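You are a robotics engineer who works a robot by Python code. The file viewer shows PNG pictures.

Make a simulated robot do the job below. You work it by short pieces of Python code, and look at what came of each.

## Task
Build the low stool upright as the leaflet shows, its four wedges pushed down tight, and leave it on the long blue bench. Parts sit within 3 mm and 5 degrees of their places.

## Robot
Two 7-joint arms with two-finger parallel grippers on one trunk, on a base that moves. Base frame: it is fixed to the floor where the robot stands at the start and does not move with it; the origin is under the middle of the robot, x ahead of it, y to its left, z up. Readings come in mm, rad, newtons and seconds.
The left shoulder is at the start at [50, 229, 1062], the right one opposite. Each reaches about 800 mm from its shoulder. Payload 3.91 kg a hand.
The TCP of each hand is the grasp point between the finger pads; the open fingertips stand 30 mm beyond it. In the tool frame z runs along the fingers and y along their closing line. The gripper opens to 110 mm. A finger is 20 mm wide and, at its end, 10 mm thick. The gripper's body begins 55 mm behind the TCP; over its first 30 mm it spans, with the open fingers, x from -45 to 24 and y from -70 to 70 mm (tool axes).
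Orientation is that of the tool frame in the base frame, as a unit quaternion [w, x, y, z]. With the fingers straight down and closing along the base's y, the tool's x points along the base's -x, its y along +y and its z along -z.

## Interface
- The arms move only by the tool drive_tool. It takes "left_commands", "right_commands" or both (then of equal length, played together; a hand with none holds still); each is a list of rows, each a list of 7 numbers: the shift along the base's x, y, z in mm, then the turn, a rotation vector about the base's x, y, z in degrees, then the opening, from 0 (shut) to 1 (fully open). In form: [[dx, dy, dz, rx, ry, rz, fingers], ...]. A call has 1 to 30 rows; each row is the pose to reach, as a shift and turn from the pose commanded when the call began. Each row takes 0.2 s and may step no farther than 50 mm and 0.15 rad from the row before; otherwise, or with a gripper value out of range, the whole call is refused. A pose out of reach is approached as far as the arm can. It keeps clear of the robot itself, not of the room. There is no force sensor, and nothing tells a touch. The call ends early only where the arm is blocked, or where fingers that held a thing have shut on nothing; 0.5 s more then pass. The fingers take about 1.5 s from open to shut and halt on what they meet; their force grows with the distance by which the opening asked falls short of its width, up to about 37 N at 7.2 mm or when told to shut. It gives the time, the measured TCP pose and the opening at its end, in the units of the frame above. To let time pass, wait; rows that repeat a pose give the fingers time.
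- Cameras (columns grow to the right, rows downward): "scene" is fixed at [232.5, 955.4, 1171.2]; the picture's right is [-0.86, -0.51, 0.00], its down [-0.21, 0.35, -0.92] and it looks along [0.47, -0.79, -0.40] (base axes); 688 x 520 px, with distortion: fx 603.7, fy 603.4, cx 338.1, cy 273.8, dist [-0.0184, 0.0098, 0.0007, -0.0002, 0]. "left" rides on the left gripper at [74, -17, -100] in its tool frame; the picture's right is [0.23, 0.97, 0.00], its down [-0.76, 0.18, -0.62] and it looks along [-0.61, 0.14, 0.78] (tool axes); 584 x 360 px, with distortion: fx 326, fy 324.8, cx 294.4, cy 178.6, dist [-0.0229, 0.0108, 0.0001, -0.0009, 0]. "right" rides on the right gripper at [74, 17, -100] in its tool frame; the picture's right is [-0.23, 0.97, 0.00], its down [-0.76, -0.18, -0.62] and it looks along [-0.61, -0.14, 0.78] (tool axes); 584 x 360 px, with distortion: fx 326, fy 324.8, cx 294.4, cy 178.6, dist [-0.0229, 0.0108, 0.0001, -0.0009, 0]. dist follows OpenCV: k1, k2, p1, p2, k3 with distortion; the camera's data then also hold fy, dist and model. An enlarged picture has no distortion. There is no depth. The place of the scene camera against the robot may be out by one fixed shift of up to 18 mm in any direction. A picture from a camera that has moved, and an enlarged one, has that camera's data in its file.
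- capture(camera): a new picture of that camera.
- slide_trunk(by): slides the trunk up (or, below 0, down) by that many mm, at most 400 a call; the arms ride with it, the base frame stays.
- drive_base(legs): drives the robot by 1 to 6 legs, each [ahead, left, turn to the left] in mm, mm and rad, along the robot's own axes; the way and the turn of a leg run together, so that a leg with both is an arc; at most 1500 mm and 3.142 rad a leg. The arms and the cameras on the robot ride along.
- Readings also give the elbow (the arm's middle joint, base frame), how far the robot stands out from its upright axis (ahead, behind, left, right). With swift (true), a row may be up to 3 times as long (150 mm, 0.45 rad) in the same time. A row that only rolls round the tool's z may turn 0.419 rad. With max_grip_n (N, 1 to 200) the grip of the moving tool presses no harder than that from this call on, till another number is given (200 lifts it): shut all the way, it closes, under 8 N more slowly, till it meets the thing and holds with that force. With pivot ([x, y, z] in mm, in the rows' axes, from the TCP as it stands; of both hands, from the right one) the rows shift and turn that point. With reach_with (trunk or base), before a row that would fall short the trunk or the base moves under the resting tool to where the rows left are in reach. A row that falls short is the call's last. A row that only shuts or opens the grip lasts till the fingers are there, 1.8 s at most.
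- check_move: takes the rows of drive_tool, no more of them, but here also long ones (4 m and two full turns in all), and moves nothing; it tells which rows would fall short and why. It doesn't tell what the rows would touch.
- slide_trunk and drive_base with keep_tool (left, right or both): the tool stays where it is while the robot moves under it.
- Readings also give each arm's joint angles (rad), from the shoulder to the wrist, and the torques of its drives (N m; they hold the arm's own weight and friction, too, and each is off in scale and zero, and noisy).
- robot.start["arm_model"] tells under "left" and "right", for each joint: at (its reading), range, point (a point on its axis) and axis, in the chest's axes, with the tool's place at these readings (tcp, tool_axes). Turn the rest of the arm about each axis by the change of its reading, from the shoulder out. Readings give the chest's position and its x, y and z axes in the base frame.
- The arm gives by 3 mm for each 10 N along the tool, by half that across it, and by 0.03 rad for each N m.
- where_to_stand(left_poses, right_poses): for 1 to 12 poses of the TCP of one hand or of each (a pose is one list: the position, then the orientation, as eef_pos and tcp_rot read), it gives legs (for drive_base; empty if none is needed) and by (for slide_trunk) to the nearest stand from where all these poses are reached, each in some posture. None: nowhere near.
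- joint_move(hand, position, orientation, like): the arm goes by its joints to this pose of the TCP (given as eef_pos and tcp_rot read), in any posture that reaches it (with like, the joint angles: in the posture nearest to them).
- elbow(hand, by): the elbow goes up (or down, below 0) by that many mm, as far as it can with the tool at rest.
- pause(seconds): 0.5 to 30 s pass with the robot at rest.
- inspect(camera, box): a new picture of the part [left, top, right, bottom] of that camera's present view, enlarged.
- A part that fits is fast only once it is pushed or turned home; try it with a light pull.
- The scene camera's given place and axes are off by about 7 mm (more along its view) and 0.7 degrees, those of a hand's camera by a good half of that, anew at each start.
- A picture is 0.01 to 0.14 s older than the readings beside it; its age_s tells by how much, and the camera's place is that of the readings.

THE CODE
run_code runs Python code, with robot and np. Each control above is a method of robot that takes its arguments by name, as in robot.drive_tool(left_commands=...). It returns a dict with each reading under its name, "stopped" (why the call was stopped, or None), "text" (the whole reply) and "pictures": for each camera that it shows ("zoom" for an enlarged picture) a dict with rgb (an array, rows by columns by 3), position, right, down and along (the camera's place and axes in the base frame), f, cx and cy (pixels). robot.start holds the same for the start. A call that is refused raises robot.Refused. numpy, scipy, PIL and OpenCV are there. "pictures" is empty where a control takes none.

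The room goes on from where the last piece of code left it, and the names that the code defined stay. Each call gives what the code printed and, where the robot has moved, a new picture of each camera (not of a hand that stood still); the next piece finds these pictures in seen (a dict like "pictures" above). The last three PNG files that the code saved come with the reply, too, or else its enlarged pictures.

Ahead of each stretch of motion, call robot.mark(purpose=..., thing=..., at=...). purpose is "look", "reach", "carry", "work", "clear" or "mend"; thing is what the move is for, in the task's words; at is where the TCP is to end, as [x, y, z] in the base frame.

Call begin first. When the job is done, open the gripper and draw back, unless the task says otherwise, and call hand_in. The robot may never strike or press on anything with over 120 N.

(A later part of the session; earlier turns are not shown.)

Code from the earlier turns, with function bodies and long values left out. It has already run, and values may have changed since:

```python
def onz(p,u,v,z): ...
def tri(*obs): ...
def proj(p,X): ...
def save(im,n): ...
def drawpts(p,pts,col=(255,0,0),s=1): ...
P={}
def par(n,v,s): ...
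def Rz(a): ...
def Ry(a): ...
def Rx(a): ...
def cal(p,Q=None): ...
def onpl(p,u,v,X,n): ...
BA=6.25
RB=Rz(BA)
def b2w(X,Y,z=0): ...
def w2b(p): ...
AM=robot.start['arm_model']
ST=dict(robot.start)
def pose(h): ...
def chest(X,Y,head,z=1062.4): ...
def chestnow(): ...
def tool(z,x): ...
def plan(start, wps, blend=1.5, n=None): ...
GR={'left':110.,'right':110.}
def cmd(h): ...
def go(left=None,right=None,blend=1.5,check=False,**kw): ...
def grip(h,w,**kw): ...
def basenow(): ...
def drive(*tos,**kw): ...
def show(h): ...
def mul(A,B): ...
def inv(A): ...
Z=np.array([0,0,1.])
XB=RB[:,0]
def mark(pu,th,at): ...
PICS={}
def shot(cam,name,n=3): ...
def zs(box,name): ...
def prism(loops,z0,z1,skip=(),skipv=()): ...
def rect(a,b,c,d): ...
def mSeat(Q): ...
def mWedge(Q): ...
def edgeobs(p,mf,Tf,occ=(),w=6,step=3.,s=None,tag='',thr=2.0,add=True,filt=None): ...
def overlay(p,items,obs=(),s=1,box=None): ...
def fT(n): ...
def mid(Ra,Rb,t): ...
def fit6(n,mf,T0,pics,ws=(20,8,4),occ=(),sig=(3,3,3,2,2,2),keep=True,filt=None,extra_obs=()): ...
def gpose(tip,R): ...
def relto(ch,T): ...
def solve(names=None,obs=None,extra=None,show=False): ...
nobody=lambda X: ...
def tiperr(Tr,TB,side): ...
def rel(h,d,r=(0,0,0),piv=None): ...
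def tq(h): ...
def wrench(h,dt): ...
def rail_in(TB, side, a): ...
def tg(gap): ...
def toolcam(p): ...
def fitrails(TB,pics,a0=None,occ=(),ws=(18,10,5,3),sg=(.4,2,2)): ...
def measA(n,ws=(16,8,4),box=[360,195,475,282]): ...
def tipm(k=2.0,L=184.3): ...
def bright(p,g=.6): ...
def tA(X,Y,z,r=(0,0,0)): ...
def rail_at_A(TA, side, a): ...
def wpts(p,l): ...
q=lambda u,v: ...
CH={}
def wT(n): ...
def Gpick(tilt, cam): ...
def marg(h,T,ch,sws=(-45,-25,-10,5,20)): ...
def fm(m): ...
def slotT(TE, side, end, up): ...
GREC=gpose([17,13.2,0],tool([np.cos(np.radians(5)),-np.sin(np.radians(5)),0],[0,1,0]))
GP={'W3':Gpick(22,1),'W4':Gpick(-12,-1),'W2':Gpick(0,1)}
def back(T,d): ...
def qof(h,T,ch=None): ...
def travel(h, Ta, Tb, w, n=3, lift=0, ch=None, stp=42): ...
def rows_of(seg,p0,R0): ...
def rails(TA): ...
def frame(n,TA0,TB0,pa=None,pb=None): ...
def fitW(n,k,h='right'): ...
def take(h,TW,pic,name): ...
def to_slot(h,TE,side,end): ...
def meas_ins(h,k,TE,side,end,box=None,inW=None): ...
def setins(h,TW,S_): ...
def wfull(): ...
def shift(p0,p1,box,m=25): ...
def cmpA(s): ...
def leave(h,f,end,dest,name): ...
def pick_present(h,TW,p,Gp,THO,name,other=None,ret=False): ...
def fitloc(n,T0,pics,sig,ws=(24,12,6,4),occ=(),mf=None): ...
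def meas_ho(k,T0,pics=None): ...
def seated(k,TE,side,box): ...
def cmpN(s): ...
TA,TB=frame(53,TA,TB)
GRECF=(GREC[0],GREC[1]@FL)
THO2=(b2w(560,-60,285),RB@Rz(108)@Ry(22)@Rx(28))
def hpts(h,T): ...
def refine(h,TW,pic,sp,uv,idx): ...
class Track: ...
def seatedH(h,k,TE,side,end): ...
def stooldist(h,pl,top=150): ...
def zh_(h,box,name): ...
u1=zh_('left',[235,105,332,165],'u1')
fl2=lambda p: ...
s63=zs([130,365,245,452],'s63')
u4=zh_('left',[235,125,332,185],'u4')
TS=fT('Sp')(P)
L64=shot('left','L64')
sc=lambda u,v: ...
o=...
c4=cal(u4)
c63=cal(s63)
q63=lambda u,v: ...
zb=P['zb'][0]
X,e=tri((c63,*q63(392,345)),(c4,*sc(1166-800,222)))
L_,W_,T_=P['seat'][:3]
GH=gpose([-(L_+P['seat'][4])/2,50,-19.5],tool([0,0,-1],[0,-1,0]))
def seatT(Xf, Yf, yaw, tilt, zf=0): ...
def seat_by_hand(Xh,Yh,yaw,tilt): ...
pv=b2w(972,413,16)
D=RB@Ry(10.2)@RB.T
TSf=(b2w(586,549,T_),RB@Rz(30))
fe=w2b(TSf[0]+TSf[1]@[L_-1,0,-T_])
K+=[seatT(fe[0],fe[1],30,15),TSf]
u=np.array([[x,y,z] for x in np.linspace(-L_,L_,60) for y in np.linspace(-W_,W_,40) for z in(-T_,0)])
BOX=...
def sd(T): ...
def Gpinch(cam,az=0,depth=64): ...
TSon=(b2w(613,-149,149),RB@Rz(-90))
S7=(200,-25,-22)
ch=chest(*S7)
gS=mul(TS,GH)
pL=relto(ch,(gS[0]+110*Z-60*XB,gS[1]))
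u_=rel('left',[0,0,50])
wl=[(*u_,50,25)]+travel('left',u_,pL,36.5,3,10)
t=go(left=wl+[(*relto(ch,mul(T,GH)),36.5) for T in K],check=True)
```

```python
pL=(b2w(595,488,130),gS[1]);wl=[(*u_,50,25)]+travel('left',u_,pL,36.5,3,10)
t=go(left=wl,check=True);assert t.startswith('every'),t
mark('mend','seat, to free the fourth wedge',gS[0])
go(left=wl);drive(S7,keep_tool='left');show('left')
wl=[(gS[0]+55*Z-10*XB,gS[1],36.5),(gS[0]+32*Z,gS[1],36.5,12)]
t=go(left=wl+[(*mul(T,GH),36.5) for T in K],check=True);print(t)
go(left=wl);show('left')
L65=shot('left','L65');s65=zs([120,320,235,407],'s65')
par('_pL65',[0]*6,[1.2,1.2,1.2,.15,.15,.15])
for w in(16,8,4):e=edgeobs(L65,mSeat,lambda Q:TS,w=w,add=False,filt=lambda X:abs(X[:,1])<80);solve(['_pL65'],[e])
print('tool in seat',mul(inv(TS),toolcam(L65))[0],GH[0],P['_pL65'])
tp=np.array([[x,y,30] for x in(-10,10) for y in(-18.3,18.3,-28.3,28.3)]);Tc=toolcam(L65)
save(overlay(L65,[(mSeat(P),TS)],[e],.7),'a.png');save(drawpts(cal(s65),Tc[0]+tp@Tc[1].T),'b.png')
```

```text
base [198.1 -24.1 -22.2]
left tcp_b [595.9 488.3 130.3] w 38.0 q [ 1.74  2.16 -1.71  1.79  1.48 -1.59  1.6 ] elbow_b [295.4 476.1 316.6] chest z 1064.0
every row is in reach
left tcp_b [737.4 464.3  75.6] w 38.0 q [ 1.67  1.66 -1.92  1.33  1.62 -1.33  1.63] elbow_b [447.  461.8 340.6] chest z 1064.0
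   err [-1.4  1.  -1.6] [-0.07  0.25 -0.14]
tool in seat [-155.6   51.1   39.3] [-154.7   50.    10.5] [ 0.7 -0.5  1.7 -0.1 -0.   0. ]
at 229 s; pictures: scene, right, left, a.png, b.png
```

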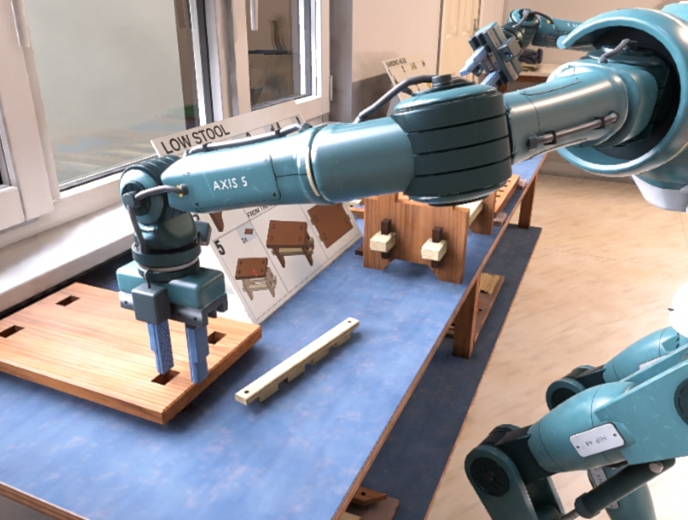

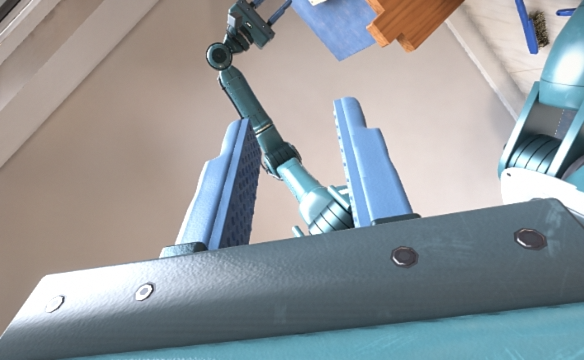

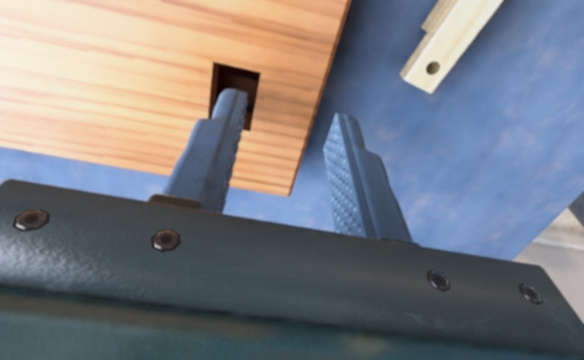

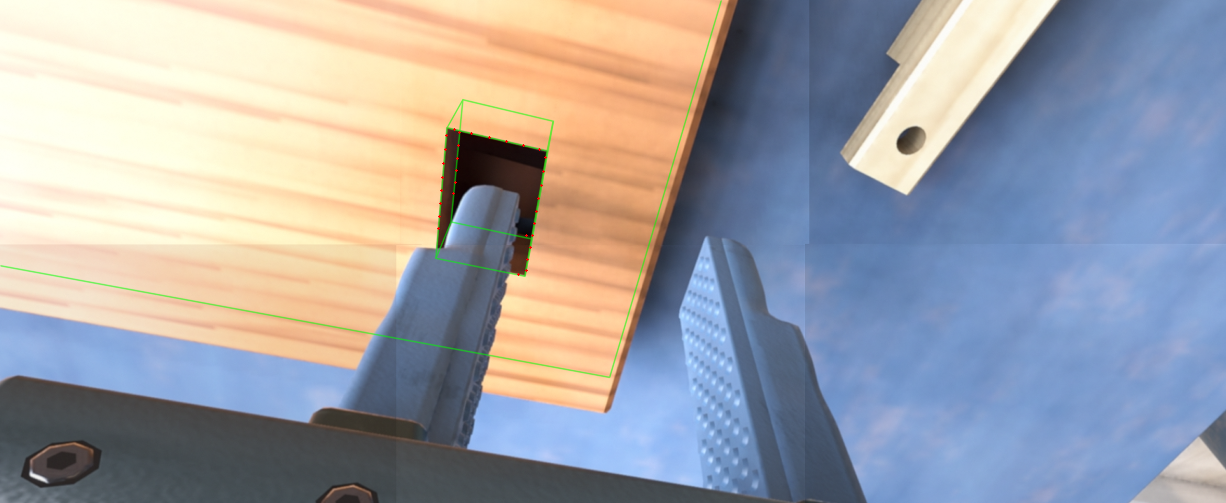

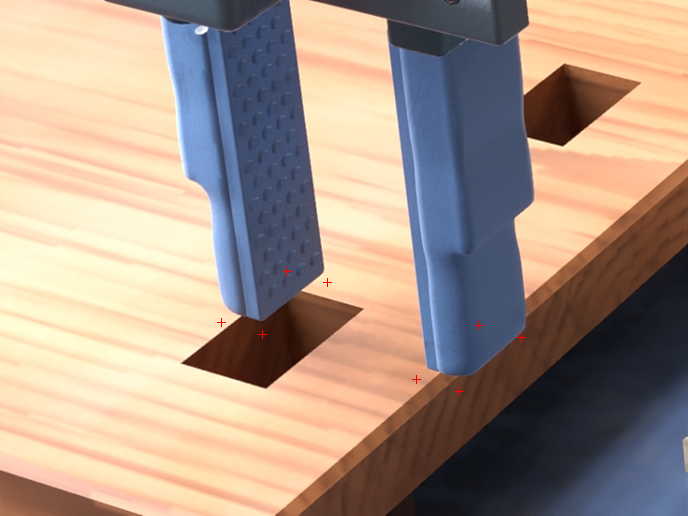

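```python
go(left=[(gS[0]+.5*XB,gS[1],38,9)]);grip('left',0);assert 27<ST['left_grip_width']<31
D=RB@Ry(5)@RB.T;K05=(pv+D@(TS[0]-pv),D@TS[1])
go(left=[(*mul(T,GH),0,10) for T in(K05,K[1],K[2])]);show('left')
s66=zs([0,200,320,442],'s66');L66=shot('left','L66')
def seatfull():
    L,W,T,a,b,c,d=P['seat'];return prism([rect(-L,L,-W,W),rect(a,b,c,d),rect(a,b,-d,-c),rect(-b,-a,c,d),rect(-b,-a,-d,-c)],-T,0)
save(overlay(s66,[(seatfull(),K[2])],[],1.5),'a.png')
```

```text
left width 29.4
left tcp_b [759.6 464.8 121.5] w 29.3 q [ 1.71  1.39 -1.94  0.93  1.71 -1.69  1.49] elbow_b [520.2 420.1 351.4] chest z 1068.2
   err [-0.1  1.3 -0.9] [-0.21 -0.21  0.09]
at 234 s; pictures: scene, left, a.png
```

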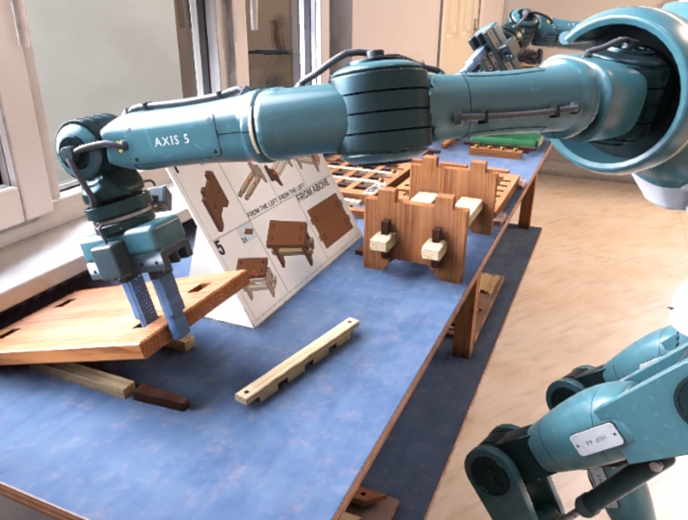

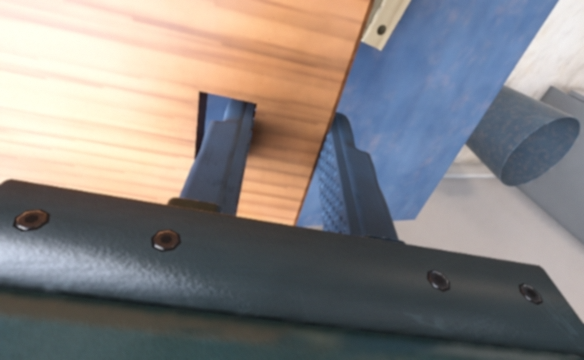

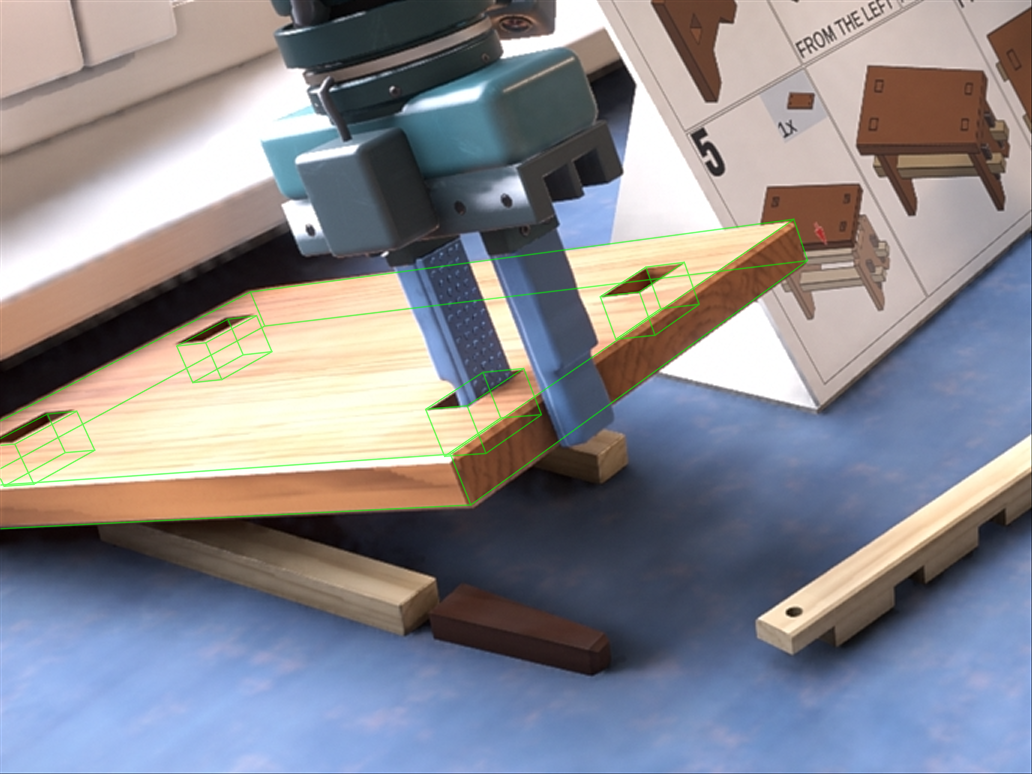

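```python
c=cal(s66);print('batten L',[w2b(onz(c,u/1.5,v/1.5,zb)) for u,v in[(100,541),(405,636)]],'R',[w2b(onz(c,u/1.5,v/1.5,zb)) for u,v in[(601,485),(627,467)]])
s67=zs([105,355,220,442],'s67');par('W1',[802,478,-176],[3,3,3]);TW1,eo=fit6('_W67',mWedge,wT('W1')(P),[bright(s67)],ws=(24,12,6),sig=(3,3,.01,.01,.01,3),keep=False);print(w2b(TW1[0]))
P['W1'][:]=[*w2b(TW1[0])[:2],-176+P['_W67'][5]]
assert w2b(onz(c,100/1.5,541/1.5,zb))[0]<983
def lite(T,a=.7):
    g=mul(T,GH);pv=T[0]+T[1]@[-154.5,50,-9];D=T[1]@Ry(-a)@T[1].T;return pv+D@(g[0]-pv),D@g[1]
go(left=[(*lite(T),0,10) for T in K[3:7]]);show('left')
s68=zs([0,230,280,442],'s68')
def fitseat(n,T0,pics,sig=(3,3,3,1,1,2),ws=(24,12,6,4)):
    def ms(Q):
        L,W,T,a,b,c,d=P['seat'];m=prism([rect(-L,L,-W,W),rect(a,b,c,d),rect(a,b,-d,-c),rect(-b,-a,c,d),rect(-b,-a,-d,-c)],-T,0,skip=(0,1,2,3),skipv=(0,1,2,3));n0=len(m['V']);k=2;V=[];E=[]
        for j,(i_,z) in enumerate(((k,0),(0,-k),(0,-T+k),(k,-T))):
            r=rect(-L+i_,L-i_,-W+i_,W-i_);r=np.vstack([np.linspace(r[i],r[(i+1)%4],3)[:2] for i in range(4)]);V.append(np.c_[r,np.full(8,z)]);E+=[(n0+8*j+i,n0+8*j+(i+1)%8) for i in range(8)]
        m['V']=np.vstack([m['V']]+V);m['E']+=E;return m
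    globals()['mSeat2']=ms
    return fit6(n,ms,T0,pics,ws=ws,sig=sig,keep=False)
save(np.hstack([overlay(s68,[(seatfull(),K[6])],[])[:516],overlay(s67,[(mWedge(P),TW1)],eo)[:516]]),'a.png')
```

```text
batten L [array([973.2, 483.6,   0. ]), array([814.3, 482.6,   0. ])] R [array([813.6, 363.4,   0. ]), array([812.4, 346.5,   0. ])]
_W67 [ 1.56  1.32  0.   -0.    0.    0.96] | pic shifts | n,med [(50, 0.08)]
[803.6 479.3   5.9]
left tcp_b [741.  498.8 122.5] w 29.3 q [ 1.67  1.44 -1.89  0.79  1.81 -1.7   1.84] elbow_b [505.2 427.9 348.5] chest z 1068.2
   err [-1.6 -0.9  0.1] [ 0.13  0.44 -0.22]
at 236 s; pictures: scene, left, a.png
```

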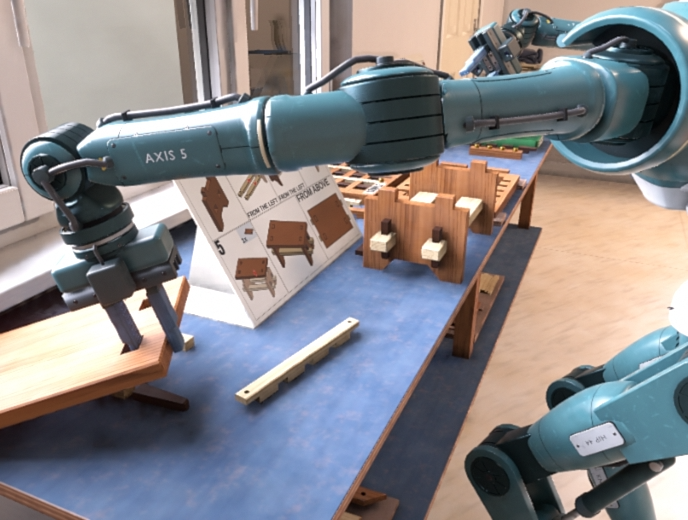

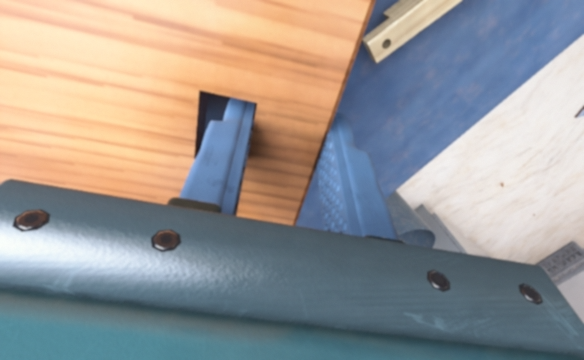

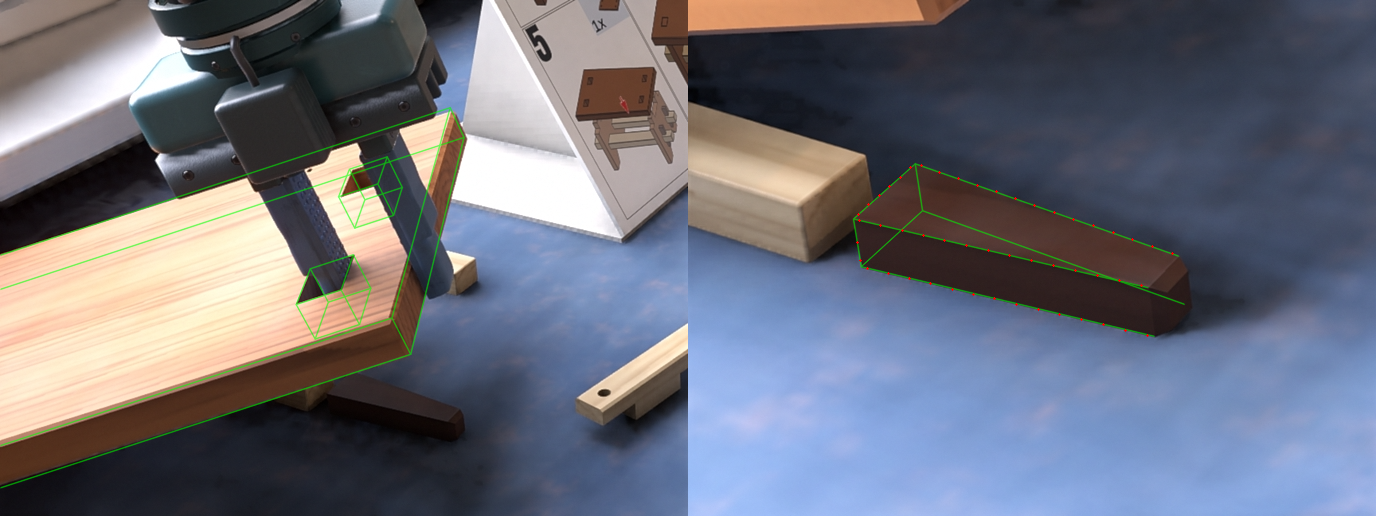

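```python
import inspect as _ins, time
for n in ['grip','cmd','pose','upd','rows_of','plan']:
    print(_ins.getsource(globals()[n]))
def pT(T,tag=''): print(tag,w2b(T[0]).round(1),'axes(bench) x',(RB.T@T[1][:,0]).round(2),'y',(RB.T@T[1][:,1]).round(2),'z',(RB.T@T[1][:,2]).round(2))
for i in (6,7,8): pT(K[i],'K%d'%i);pT(mul(K[i],GH),'  tcp')
pT(cmd('left'),'cmd left');pT(cmd('right'),'cmd right')
print('GH',GH,'GREC',GREC,'GRECF',GRECF,'wedge',P['wedge'],'seat',P['seat'],'end',P['end'],CH,GR)
pT(TW1,'TW1');pT(THO2,'THO2');pT(TA,'TA');pT(TB,'TB');pT(TSon,'TSon')
show('left');show('right');print(basenow())
s=shot('scene','S69');l=shot('left','L69')
save(overlay(s,[(seatfull(),K[6]),(seatfull(),K[8]),(wfull(),TW1)],s=.7),'a.png');save(overlay(l,[(seatfull(),K[6])],s=.6),'b.png')
```

```text
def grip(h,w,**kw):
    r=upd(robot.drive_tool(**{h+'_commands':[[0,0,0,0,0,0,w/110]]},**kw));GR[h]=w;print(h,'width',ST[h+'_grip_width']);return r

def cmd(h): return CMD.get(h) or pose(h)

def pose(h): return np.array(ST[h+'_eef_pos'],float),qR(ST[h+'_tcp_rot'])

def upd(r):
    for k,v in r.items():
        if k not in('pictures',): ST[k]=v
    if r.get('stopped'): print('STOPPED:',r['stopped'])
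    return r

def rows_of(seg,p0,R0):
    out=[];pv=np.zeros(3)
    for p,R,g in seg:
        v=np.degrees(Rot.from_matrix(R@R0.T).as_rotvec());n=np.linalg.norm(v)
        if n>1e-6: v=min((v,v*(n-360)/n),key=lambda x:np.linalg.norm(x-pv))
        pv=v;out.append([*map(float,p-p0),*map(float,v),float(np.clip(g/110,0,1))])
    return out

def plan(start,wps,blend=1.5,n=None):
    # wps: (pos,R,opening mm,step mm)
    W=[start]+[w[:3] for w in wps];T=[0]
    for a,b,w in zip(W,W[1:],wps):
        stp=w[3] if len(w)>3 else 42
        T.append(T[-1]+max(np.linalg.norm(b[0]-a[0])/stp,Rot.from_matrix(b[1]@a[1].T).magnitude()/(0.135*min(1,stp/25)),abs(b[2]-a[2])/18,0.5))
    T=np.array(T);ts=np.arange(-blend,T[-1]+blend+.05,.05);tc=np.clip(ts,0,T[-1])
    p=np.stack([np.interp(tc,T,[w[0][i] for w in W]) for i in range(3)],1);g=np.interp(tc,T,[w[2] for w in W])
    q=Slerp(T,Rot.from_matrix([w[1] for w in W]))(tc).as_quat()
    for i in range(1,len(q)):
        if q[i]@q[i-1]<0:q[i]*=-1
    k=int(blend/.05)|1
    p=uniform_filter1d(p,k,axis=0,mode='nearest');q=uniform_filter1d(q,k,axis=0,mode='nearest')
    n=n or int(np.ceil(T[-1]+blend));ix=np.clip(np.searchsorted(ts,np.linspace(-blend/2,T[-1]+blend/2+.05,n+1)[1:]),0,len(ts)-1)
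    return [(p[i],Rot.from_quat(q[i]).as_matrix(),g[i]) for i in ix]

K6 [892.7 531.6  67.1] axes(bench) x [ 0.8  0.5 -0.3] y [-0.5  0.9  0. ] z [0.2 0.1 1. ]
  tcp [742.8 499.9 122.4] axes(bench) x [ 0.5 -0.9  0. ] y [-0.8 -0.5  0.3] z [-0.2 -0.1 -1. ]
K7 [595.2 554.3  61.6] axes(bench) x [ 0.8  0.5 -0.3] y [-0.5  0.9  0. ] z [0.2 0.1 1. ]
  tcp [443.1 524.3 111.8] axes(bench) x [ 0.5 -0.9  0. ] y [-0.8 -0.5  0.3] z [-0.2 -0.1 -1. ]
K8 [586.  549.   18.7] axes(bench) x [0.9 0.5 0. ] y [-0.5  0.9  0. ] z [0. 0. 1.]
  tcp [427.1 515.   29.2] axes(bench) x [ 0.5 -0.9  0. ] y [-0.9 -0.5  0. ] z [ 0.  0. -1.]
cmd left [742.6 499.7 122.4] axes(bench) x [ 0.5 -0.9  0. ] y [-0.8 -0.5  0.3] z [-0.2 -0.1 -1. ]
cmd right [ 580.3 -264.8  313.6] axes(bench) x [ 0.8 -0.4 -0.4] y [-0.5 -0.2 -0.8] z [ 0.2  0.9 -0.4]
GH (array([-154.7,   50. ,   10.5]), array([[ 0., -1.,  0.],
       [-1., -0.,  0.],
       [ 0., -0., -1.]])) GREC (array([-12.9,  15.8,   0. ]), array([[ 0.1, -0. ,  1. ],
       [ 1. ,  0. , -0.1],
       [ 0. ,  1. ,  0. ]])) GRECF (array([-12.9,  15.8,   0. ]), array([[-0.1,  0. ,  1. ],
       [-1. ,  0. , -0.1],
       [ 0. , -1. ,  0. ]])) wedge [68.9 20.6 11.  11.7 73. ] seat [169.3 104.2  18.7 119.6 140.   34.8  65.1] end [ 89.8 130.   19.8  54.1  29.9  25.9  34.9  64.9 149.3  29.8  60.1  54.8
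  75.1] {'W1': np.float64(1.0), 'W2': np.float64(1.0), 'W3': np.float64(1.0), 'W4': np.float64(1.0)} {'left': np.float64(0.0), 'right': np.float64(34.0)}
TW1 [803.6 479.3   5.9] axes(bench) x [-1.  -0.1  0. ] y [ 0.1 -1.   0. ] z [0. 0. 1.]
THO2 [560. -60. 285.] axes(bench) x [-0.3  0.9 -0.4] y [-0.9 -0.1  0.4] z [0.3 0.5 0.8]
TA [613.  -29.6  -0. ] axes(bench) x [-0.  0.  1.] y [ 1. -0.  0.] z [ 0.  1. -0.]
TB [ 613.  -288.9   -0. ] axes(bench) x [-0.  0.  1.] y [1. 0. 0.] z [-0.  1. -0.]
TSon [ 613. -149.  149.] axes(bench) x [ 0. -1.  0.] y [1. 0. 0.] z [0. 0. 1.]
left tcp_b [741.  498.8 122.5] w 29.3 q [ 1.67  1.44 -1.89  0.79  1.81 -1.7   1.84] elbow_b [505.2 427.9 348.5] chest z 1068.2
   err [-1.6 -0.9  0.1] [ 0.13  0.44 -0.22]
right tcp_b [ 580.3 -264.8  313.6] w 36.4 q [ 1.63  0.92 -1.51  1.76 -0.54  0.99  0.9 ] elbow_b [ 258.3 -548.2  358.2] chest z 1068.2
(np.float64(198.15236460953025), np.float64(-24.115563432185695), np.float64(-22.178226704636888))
at 236 s; pictures: a.png, b.png
```

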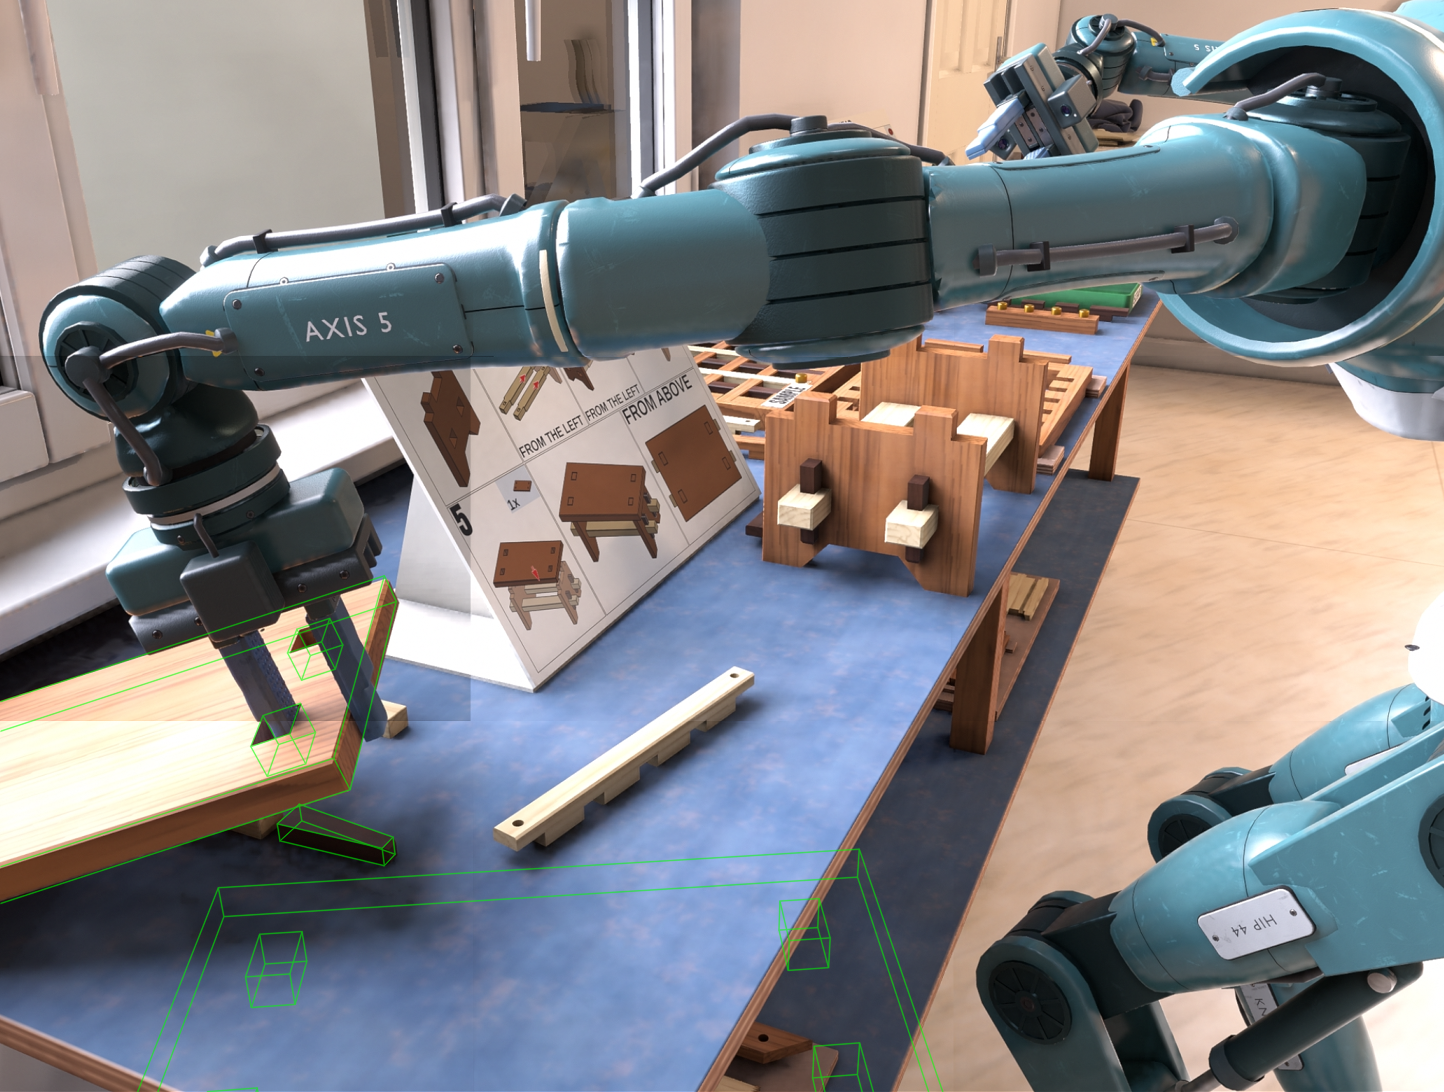

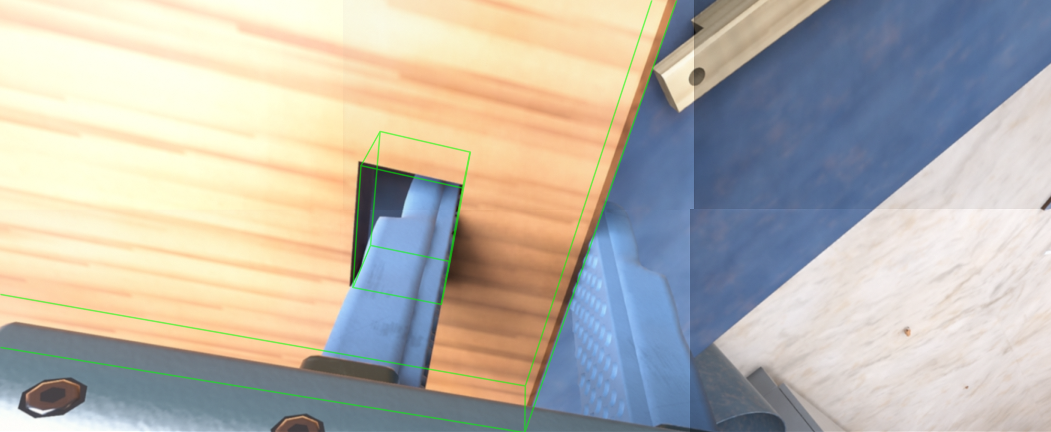

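```python
L_,W_,T_=P['seat'][:3]
for i in (6,7,8):
    C=np.array([[L_,-W_,-T_],[L_,W_,-T_],[-L_,-W_,-T_],[-L_,W_,-T_]])@K[i][1].T+K[i][0]
    print(i,[w2b(c).round(1).tolist() for c in C])
g8=mul(K[8],GH)
# arc of lowering about the far edge
def seat_tilt(t):
    pv=K[8][0]+K[8][1]@[L_-1,0,-T_];D=K[8][1]@Ry(t)@K[8][1].T
    return pv+D@(K[8][0]-pv),D@K[8][1]
for t in (15,10,5,0): pT(seat_tilt(t),'t%d'%t)
print(np.degrees(np.arcsin(K[7][1][2,0])),np.degrees(np.arcsin(K[6][1][2,0])))
pT(lite(K[7]));pT(lite(K[6]))
w=[(*lite(K[7]),0,15),(*lite(seat_tilt(8),.4),0,10),(*mul(seat_tilt(2),GH),0,10),(*g8,0,4)]
print(go(left=w,check=True),len(plan((*cmd('left'),0),w)))
```

```text
6 [[1080.4, 522.8, -0.3], [973.1, 701.5, -0.3], [802.9, 356.1, 98.7], [695.5, 534.7, 98.7]]
7 [[784.7, 543.4, -0.3], [680.5, 723.9, -0.3], [501.5, 379.8, 87.4], [397.2, 560.4, 87.4]]
8 [[784.7, 543.4, 0.0], [680.5, 723.9, 0.0], [491.5, 374.1, 0.0], [387.3, 554.6, 0.0]]
t15 [595.2 554.3  61.6] axes(bench) x [ 0.8  0.5 -0.3] y [-0.5  0.9 -0. ] z [0.2 0.1 1. ]
t10 [591.  551.9  47.7] axes(bench) x [ 0.8  0.5 -0.2] y [-0.5  0.9  0. ] z [0.1 0.1 1. ]
t5 [588.  550.1  33.3] axes(bench) x [ 0.9  0.5 -0.1] y [-0.5  0.9 -0. ] z [0.1 0.  1. ]
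t0 [586.  549.   18.7] axes(bench) x [0.9 0.5 0. ] y [-0.5  0.9  0. ] z [0. 0. 1.]
-14.999999999999998 -17.0
 [442.9 524.1 111.9] axes(bench) x [ 0.5 -0.9 -0. ] y [-0.8 -0.5  0.2] z [-0.2 -0.1 -1. ]
 [742.6 499.7 122.4] axes(bench) x [ 0.5 -0.9 -0. ] y [-0.8 -0.5  0.3] z [-0.2 -0.1 -1. ]
every row is in reach 32
at 236 s; pictures: scene
```

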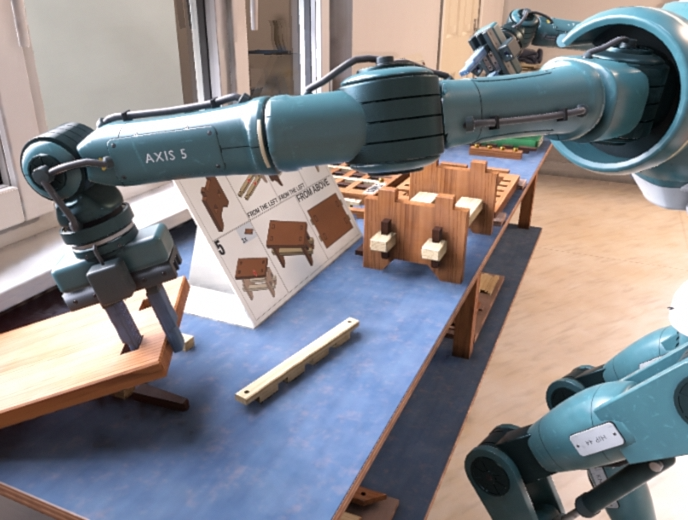

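```python
w=[(*lite(K[7]),0,17),(*lite(seat_tilt(8),.4),0,11),(*mul(seat_tilt(2),GH),0,11),(*g8,0,4.5)]
print(len(plan((*cmd('left'),0),w)))
mark('carry','seat',g8[0]);r=go(left=w);show('left')
s=shot('scene','S70');l=shot('left','L70')
save(overlay(s,[(seatfull(),K[8]),(wfull(),TW1)],s=.7),'a.png');save(overlay(l,[(seatfull(),K[8])],s=.6),'b.png')
```

```text
29
left tcp_b [427.2 514.9  30.7] w 29.3 q [ 1.39  2.53 -2.01  1.94  1.51 -1.01  1.88] elbow_b [186.9 441.2 381.1] chest z 1064.6
   err [ 0.1 -0.1  1.5] [0.13 0.19 0.26]
at 243 s; pictures: scene, left, a.png, b.png
```

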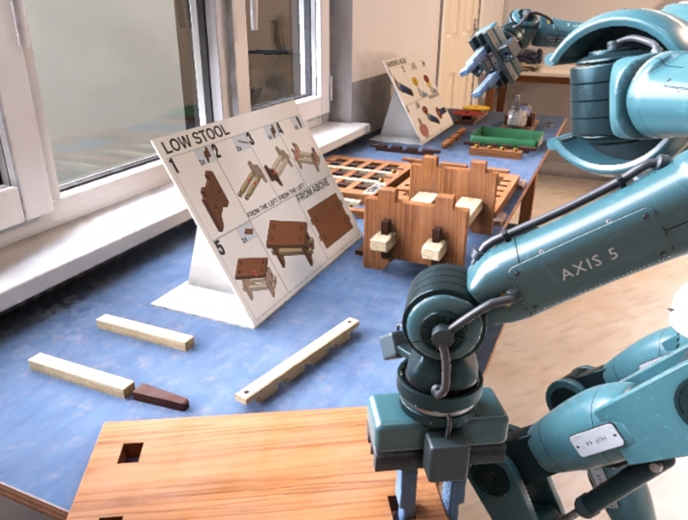

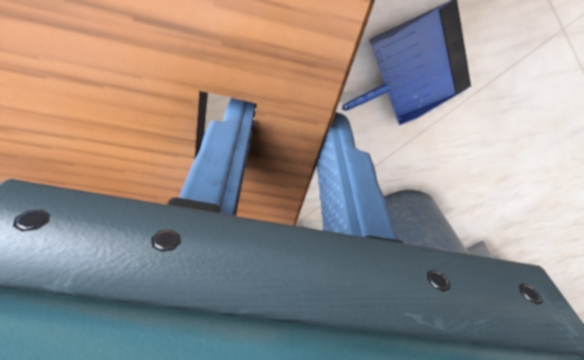

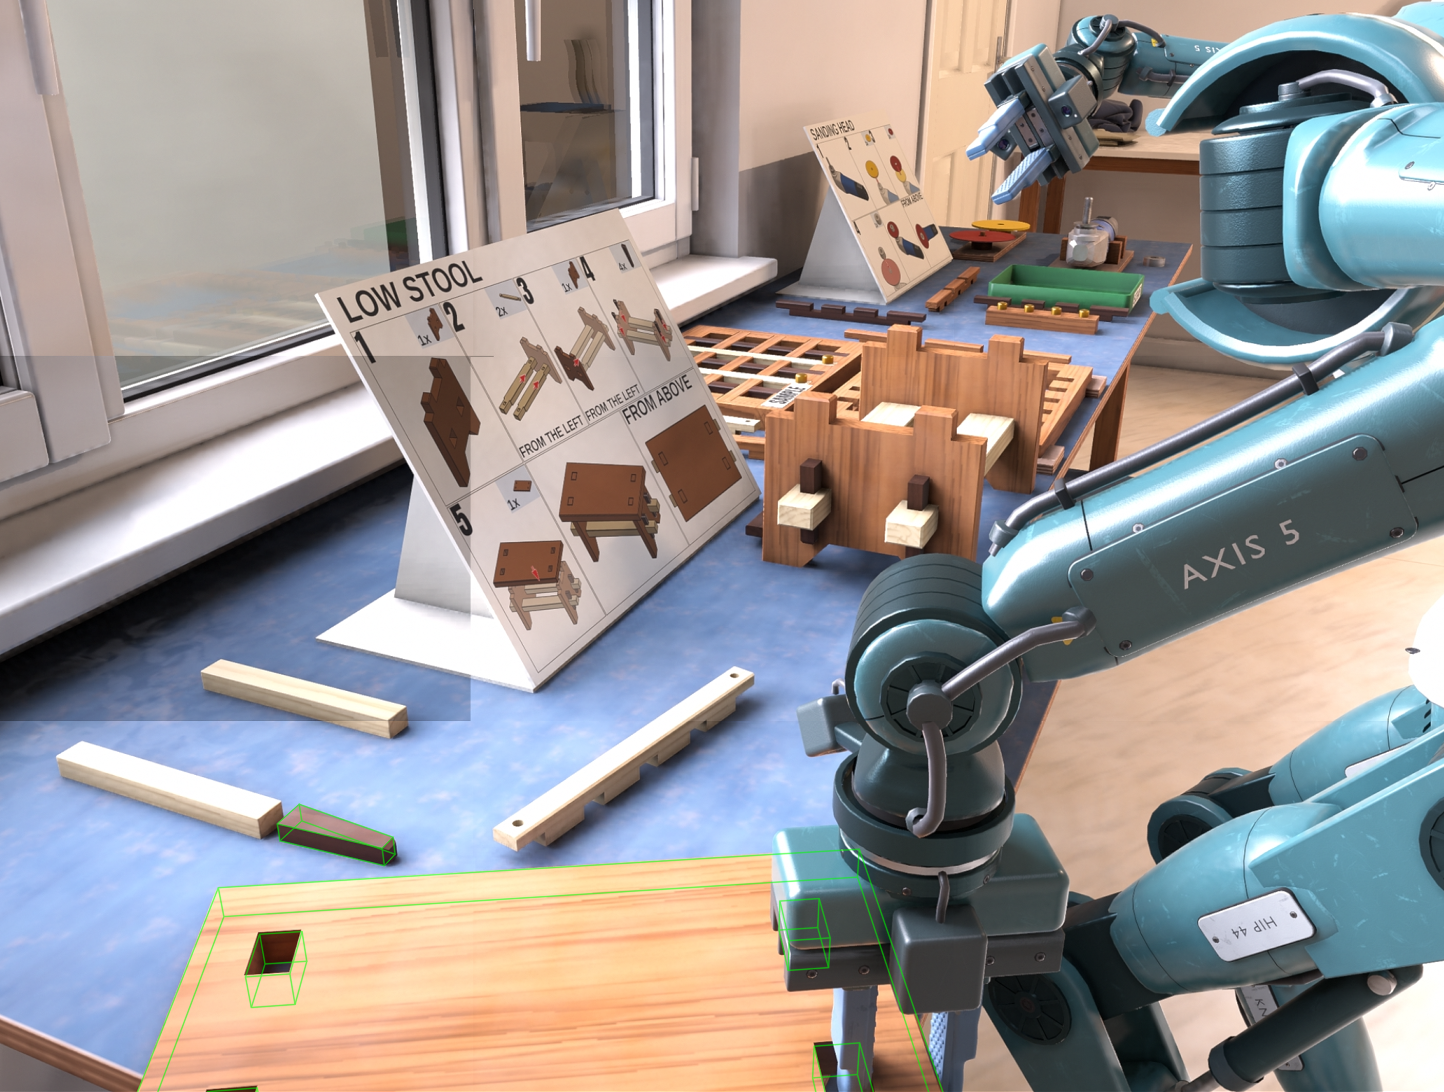

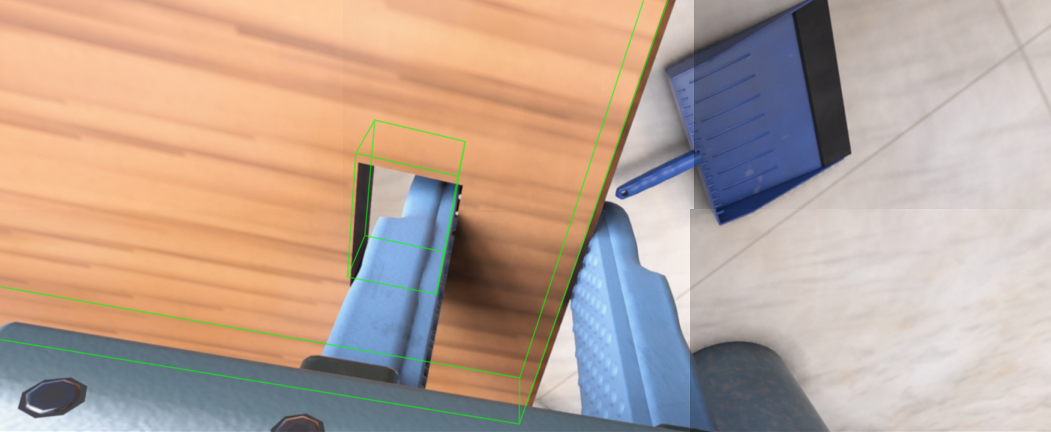

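```python
def isT(v): return isinstance(v,tuple) and len(v)==2 and isinstance(v[0],np.ndarray) and v[0].shape==(3,) and getattr(v[1],'shape',None)==(3,3)
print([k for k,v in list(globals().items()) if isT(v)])
for k in [k for k,v in list(globals().items()) if isT(v) and k.startswith('THO')]: pT(globals()[k],k)
for k,v in GP.items(): print(k,v[0].round(1),v[1][:,0].round(2),v[1][:,2].round(2))
print([ (k,p['cam'],np.round(w2b([*p['st']['robot x, y, heading'][:2],0])[:2]).tolist(),round(np.degrees(p['st']['robot x, y, heading'][2])-BA,1)) for k,p in list(PICS.items())[-60:] if 'st' in p])
import linecache
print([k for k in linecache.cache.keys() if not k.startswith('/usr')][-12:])
```

```text
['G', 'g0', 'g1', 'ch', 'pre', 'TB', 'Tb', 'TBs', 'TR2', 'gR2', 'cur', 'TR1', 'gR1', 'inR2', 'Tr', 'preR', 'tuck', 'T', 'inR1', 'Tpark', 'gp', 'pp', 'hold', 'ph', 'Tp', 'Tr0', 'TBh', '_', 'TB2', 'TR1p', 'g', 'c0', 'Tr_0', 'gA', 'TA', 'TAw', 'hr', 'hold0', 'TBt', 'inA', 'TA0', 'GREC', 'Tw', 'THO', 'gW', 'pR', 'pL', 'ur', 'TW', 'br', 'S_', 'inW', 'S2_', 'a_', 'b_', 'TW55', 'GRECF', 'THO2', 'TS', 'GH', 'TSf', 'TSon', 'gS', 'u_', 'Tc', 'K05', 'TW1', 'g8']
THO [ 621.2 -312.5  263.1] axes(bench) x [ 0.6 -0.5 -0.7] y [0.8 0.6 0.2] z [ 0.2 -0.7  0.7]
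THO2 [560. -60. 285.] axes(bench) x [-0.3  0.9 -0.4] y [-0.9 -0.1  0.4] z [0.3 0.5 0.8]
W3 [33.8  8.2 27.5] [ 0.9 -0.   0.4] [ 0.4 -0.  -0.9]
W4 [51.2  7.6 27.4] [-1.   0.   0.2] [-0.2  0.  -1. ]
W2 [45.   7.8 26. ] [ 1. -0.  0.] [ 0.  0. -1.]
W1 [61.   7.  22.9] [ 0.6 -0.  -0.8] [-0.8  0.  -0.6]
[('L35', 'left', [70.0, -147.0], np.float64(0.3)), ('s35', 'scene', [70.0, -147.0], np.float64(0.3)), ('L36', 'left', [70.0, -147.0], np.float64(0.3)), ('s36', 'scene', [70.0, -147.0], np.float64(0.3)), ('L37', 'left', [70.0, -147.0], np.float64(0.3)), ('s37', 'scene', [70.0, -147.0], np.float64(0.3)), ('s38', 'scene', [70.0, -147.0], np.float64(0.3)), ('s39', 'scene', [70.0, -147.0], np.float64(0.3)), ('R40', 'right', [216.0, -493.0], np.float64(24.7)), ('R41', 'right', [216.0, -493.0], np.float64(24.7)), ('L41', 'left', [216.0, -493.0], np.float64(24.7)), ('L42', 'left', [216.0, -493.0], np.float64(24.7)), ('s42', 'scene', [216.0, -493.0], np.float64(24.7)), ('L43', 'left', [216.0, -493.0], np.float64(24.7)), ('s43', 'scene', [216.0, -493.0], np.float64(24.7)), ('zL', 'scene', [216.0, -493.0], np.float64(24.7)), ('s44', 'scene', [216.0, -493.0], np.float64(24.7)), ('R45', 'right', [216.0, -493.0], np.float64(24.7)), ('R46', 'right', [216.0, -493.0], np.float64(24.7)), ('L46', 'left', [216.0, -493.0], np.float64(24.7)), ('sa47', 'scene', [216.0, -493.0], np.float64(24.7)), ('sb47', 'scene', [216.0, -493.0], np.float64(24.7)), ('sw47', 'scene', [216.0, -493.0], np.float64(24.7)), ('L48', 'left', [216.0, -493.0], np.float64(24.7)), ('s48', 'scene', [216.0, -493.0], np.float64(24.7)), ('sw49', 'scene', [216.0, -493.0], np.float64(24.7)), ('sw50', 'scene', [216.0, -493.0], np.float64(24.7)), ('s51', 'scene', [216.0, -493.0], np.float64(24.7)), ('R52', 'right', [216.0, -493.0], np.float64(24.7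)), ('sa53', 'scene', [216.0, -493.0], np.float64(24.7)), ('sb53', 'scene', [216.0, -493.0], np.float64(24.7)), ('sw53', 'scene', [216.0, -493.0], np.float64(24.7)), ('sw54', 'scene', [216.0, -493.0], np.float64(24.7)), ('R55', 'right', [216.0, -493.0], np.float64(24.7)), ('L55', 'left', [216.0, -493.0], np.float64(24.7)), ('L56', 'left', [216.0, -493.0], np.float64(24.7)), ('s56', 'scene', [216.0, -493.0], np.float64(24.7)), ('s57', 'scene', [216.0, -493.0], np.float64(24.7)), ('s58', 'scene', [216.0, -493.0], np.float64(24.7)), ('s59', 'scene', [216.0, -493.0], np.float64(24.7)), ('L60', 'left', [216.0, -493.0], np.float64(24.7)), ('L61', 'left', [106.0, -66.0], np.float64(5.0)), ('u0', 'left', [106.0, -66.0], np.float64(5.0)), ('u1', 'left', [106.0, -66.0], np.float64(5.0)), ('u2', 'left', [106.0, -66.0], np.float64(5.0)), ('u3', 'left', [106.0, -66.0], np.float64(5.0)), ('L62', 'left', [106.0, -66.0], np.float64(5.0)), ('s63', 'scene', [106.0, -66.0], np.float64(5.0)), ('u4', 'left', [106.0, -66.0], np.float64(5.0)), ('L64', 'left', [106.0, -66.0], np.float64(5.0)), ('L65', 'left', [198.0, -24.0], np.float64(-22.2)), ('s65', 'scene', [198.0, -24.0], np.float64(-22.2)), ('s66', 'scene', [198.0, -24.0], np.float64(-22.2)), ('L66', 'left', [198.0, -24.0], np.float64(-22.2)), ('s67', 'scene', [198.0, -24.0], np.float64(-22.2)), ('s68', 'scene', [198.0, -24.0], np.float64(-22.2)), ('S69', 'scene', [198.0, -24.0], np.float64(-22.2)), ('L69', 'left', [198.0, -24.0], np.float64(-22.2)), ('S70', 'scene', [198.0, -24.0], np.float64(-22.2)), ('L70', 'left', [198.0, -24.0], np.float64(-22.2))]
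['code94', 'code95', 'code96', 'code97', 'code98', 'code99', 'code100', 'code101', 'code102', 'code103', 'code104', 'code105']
at 243 s; pictures: none, as the robot has not moved
```

```python
for h in('left','right'): print(h,np.round(AM[h]['range'],2).tolist())
ch=chestnow();t0=time.time()
for tilt in(-12,0,12,22):
    for cam in(1,-1): print('pick',tilt,cam,fm(marg('left',mul(TW1,Gpick(tilt,cam)),ch)))
for nm,G_ in(('GREC',GREC),('GRECF',GRECF)):
    for up in(24,81,186): print('ins',nm,up,fm(marg('right',mul(slotT(TB,-1,'B',up),G_),ch)))
for nm,G_ in(('GREC',GREC),('GRECF',GRECF)):
    for up in(24,100): print('A-near left',nm,up,fm(marg('left',mul(slotT(TA,-1,'A',up),G_),ch)))
print(time.time()-t0)
```

```text
left [[-1.15, 2.97], [-0.4, 2.57], [-2.57, 2.57], [0.03, 2.51], [-2.86, 2.86], [-2.01, 2.01], [-3.0, 3.0]]
right [[-1.15, 2.97], [-0.4, 2.57], [-2.57, 2.57], [0.03, 2.51], [-2.86, 2.86], [-2.01, 2.01], [-3.0, 3.0]]
pick -12 1 0.53 sw20 [ 1.5  1.7 -1.9  1.4  1.6 -0.9  0.1]
pick -12 -1 -0.06 sw-10 [ 2.6  1.9 -2.6  1.4  1.3 -1.3 -3.1]
pick 0 1 0.70 sw20 [ 1.2  1.5 -1.6  1.2  1.7 -1.2  0. ]
pick 0 -1 -0.11 sw-10 [-0.   1.3  0.1  1.2  1.3 -1.5 -3.1]
pick 12 1 0.46 sw20 [ 1.3  1.3 -1.7  0.9  1.8 -1.4 -0.1]
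pick 12 -1 -0.06 sw-10 [ 0.6  1.2 -0.5  0.9  1.3 -1.7  3.1]
pick 22 1 0.25 sw-10 [ 1.   1.1 -0.9  0.4  1.3 -1.8 -0.3]
pick 22 -1 0.12 sw-10 [ 1.   1.1 -0.9  0.4  1.3 -1.8  2.9]
ins GREC 24 0.57 sw5 [ 1.6  0.6 -1.7  1.8 -1.5  1.4  2.3]
ins GREC 81 0.48 sw5 [ 1.7  0.7 -1.7  1.8 -1.4  1.5  2.3]
ins GREC 186 0.45 sw20 [ 2.1  0.6 -1.9  1.7 -1.1  1.4  2.2]
ins GRECF 24 0.57 sw5 [ 1.6  0.6 -1.7  1.8 -1.5  1.4 -0.8]
ins GRECF 81 0.48 sw5 [ 1.7  0.7 -1.7  1.8 -1.4  1.5 -0.8]
ins GRECF 186 0.45 sw20 [ 2.1  0.6 -1.9  1.7 -1.1  1.4 -0.9]
A-near left GREC 24 0.19 sw-10 [ 1.2  0.9 -1.3  2.3  1.3 -1.6  0.2]
A-near left GREC 100 0.18 sw-10 [ 1.4  0.9 -1.2  2.3  1.6 -1.7  0.2]
A-near left GRECF 24 0.03 sw-10 [ 1.2  0.9 -1.3  2.3  1.3 -1.6 -3. ]
A-near left GRECF 100 0.07 sw-10 [ 1.4  0.9 -1.2  2.3  1.6 -1.7 -2.9]
0.03525996208190918
at 243 s; pictures: none, as the robot has not moved
```

```python
Gp=Gpick(0,1);qp=marg('left',mul(TW1,Gp),ch)[2];qr0=np.array(ST['right_joint angles']);qA=marg('left',mul(slotT(TA,-1,'A',100),GREC),ch)[2]
res=[];t0=time.time()
for pos in((560,-60,285),(600,-120,275),(560,-130,285),(620,-60,285)):
  for yaw in range(30,170,15):
    for pit in range(10,85,12):
      for rol in range(-45,60,15):
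        T=(b2w(*pos),RB@Rz(yaw)@Ry(pit)@Rx(rol));ml=marg('left',mul(T,Gp),ch,(-25,-10,5,20))
        if ml[0]<.25: continue
        for nm,G_ in(('GREC',GREC),('GRECF',GRECF)):
            mr=marg('right',mul(T,G_),ch,(-25,-10,5,20))
            if mr[0]<.25: continue
            qi=np.array([1.7,.7,-1.7,1.8,-1.4,1.5,2.3 if nm=='GREC' else -.8])
            res.append((np.linalg.norm(ml[2]-qp)+np.linalg.norm(mr[2]-qr0)+np.linalg.norm(mr[2]-qi)+np.linalg.norm(ml[2]-qA)-3*min(ml[0],mr[0]),nm,pos,yaw,pit,rol,ml,mr))
print(time.time()-t0,len(res))
for nm in('GREC','GRECF'):
    for r_ in sorted([r for r in res if r[1]==nm],key=lambda r:r[0])[:7]: print('%.2f'%r_[0],*r_[1:6],'L',fm(r_[6]),'R',fm(r_[7]))
```

```text
4.429992437362671 931
5.25 GREC (600, -120, 275) 90 10 -15 L 0.27 sw5 [ 1.9  0.7 -1.5  2.2  1.7 -1.6  0.3] R 0.35 sw20 [ 1.8  0.6 -2.   1.8  0.3  0.7  2.5]
6.17 GREC (600, -120, 275) 120 10 -15 L 0.26 sw20 [ 2.1  0.5 -1.7  2.1  1.8 -1.6  0.9] R 0.28 sw20 [ 1.7  0.3 -1.9  1.3  0.1  1.5  2.6]
7.16 GREC (560, -60, 285) 75 34 30 L 0.43 sw-10 [ 1.5  1.  -1.3  1.9  2.4 -1.6 -0.6] R 0.42 sw-10 [ 1.5  0.5 -1.3  2.1 -1.5  0.9 -1.1]
7.27 GREC (560, -130, 285) 75 58 30 L 0.52 sw-25 [ 1.1  0.8 -0.9  1.8  2.3 -1.4 -0.8] R 0.54 sw-10 [ 1.6  0.4 -1.2  2.  -1.4  1.4 -1.2]
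7.29 GREC (560, -60, 285) 75 46 30 L 0.43 sw-10 [ 1.4  1.1 -1.2  1.9  2.4 -1.5 -0.8] R 0.50 sw-10 [ 1.6  0.4 -1.3  2.  -1.5  1.1 -1. ]
7.33 GREC (560, -60, 285) 60 46 30 L 0.34 sw-10 [ 1.5  0.9 -1.3  1.8  2.5 -1.7 -1. ] R 0.41 sw-10 [ 1.6  0.3 -1.2  2.1 -1.7  1.2 -0.6]
7.35 GREC (560, -130, 285) 90 46 45 L 0.48 sw-25 [ 1.1  0.8 -0.9  1.8  2.3 -1.5 -0.5] R 0.62 sw-10 [ 1.6  0.5 -1.3  1.9 -1.1  1.2 -1.3]
2.77 GRECF (600, -120, 275) 105 22 30 L 0.58 sw-10 [ 1.6  0.9 -1.3  1.9  2.1 -1.4  0. ] R 0.82 sw-10 [ 1.5  0.5 -1.4  1.6 -0.6  1.2  0.9]
2.91 GRECF (600, -120, 275) 105 22 15 L 0.43 sw-10 [ 1.6  0.9 -1.2  2.1  1.9 -1.4  0.3] R 0.82 sw-10 [ 1.5  0.5 -1.4  1.6 -0.6  1.2  0.6]
3.06 GRECF (560, -130, 285) 105 22 30 L 0.47 sw-10 [ 1.6  0.8 -1.3  2.   2.1 -1.4  0.2] R 0.77 sw-10 [ 1.5  0.6 -1.3  1.7 -0.6  1.2  0.9]
3.09 GRECF (560, -130, 285) 90 22 15 L 0.45 sw-10 [ 1.6  0.8 -1.2  2.1  2.  -1.5  0.1] R 0.55 sw-10 [ 1.4  0.7 -1.3  2.  -0.8  0.9  0.9]
3.17 GRECF (620, -60, 285) 105 22 15 L 0.42 sw-10 [ 1.7  1.1 -1.3  2.1  2.  -1.5  0.1] R 0.72 sw-10 [ 1.5  0.3 -1.4  1.5 -0.6  1.1  0.6]
3.24 GRECF (560, -130, 285) 105 10 30 L 0.45 sw-10 [ 1.6  0.7 -1.3  1.9  2.2 -1.6  0.3] R 0.78 sw-10 [ 1.4  0.6 -1.4  1.7 -0.4  1.1  0.8]
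3.24 GRECF (560, -130, 285) 105 22 15 L 0.34 sw-10 [ 1.6  0.8 -1.2  2.2  1.9 -1.4  0.4] R 0.76 sw-10 [ 1.5  0.6 -1.3  1.8 -0.6  1.1  0.6]
at 243 s; pictures: none, as the robot has not moved
```

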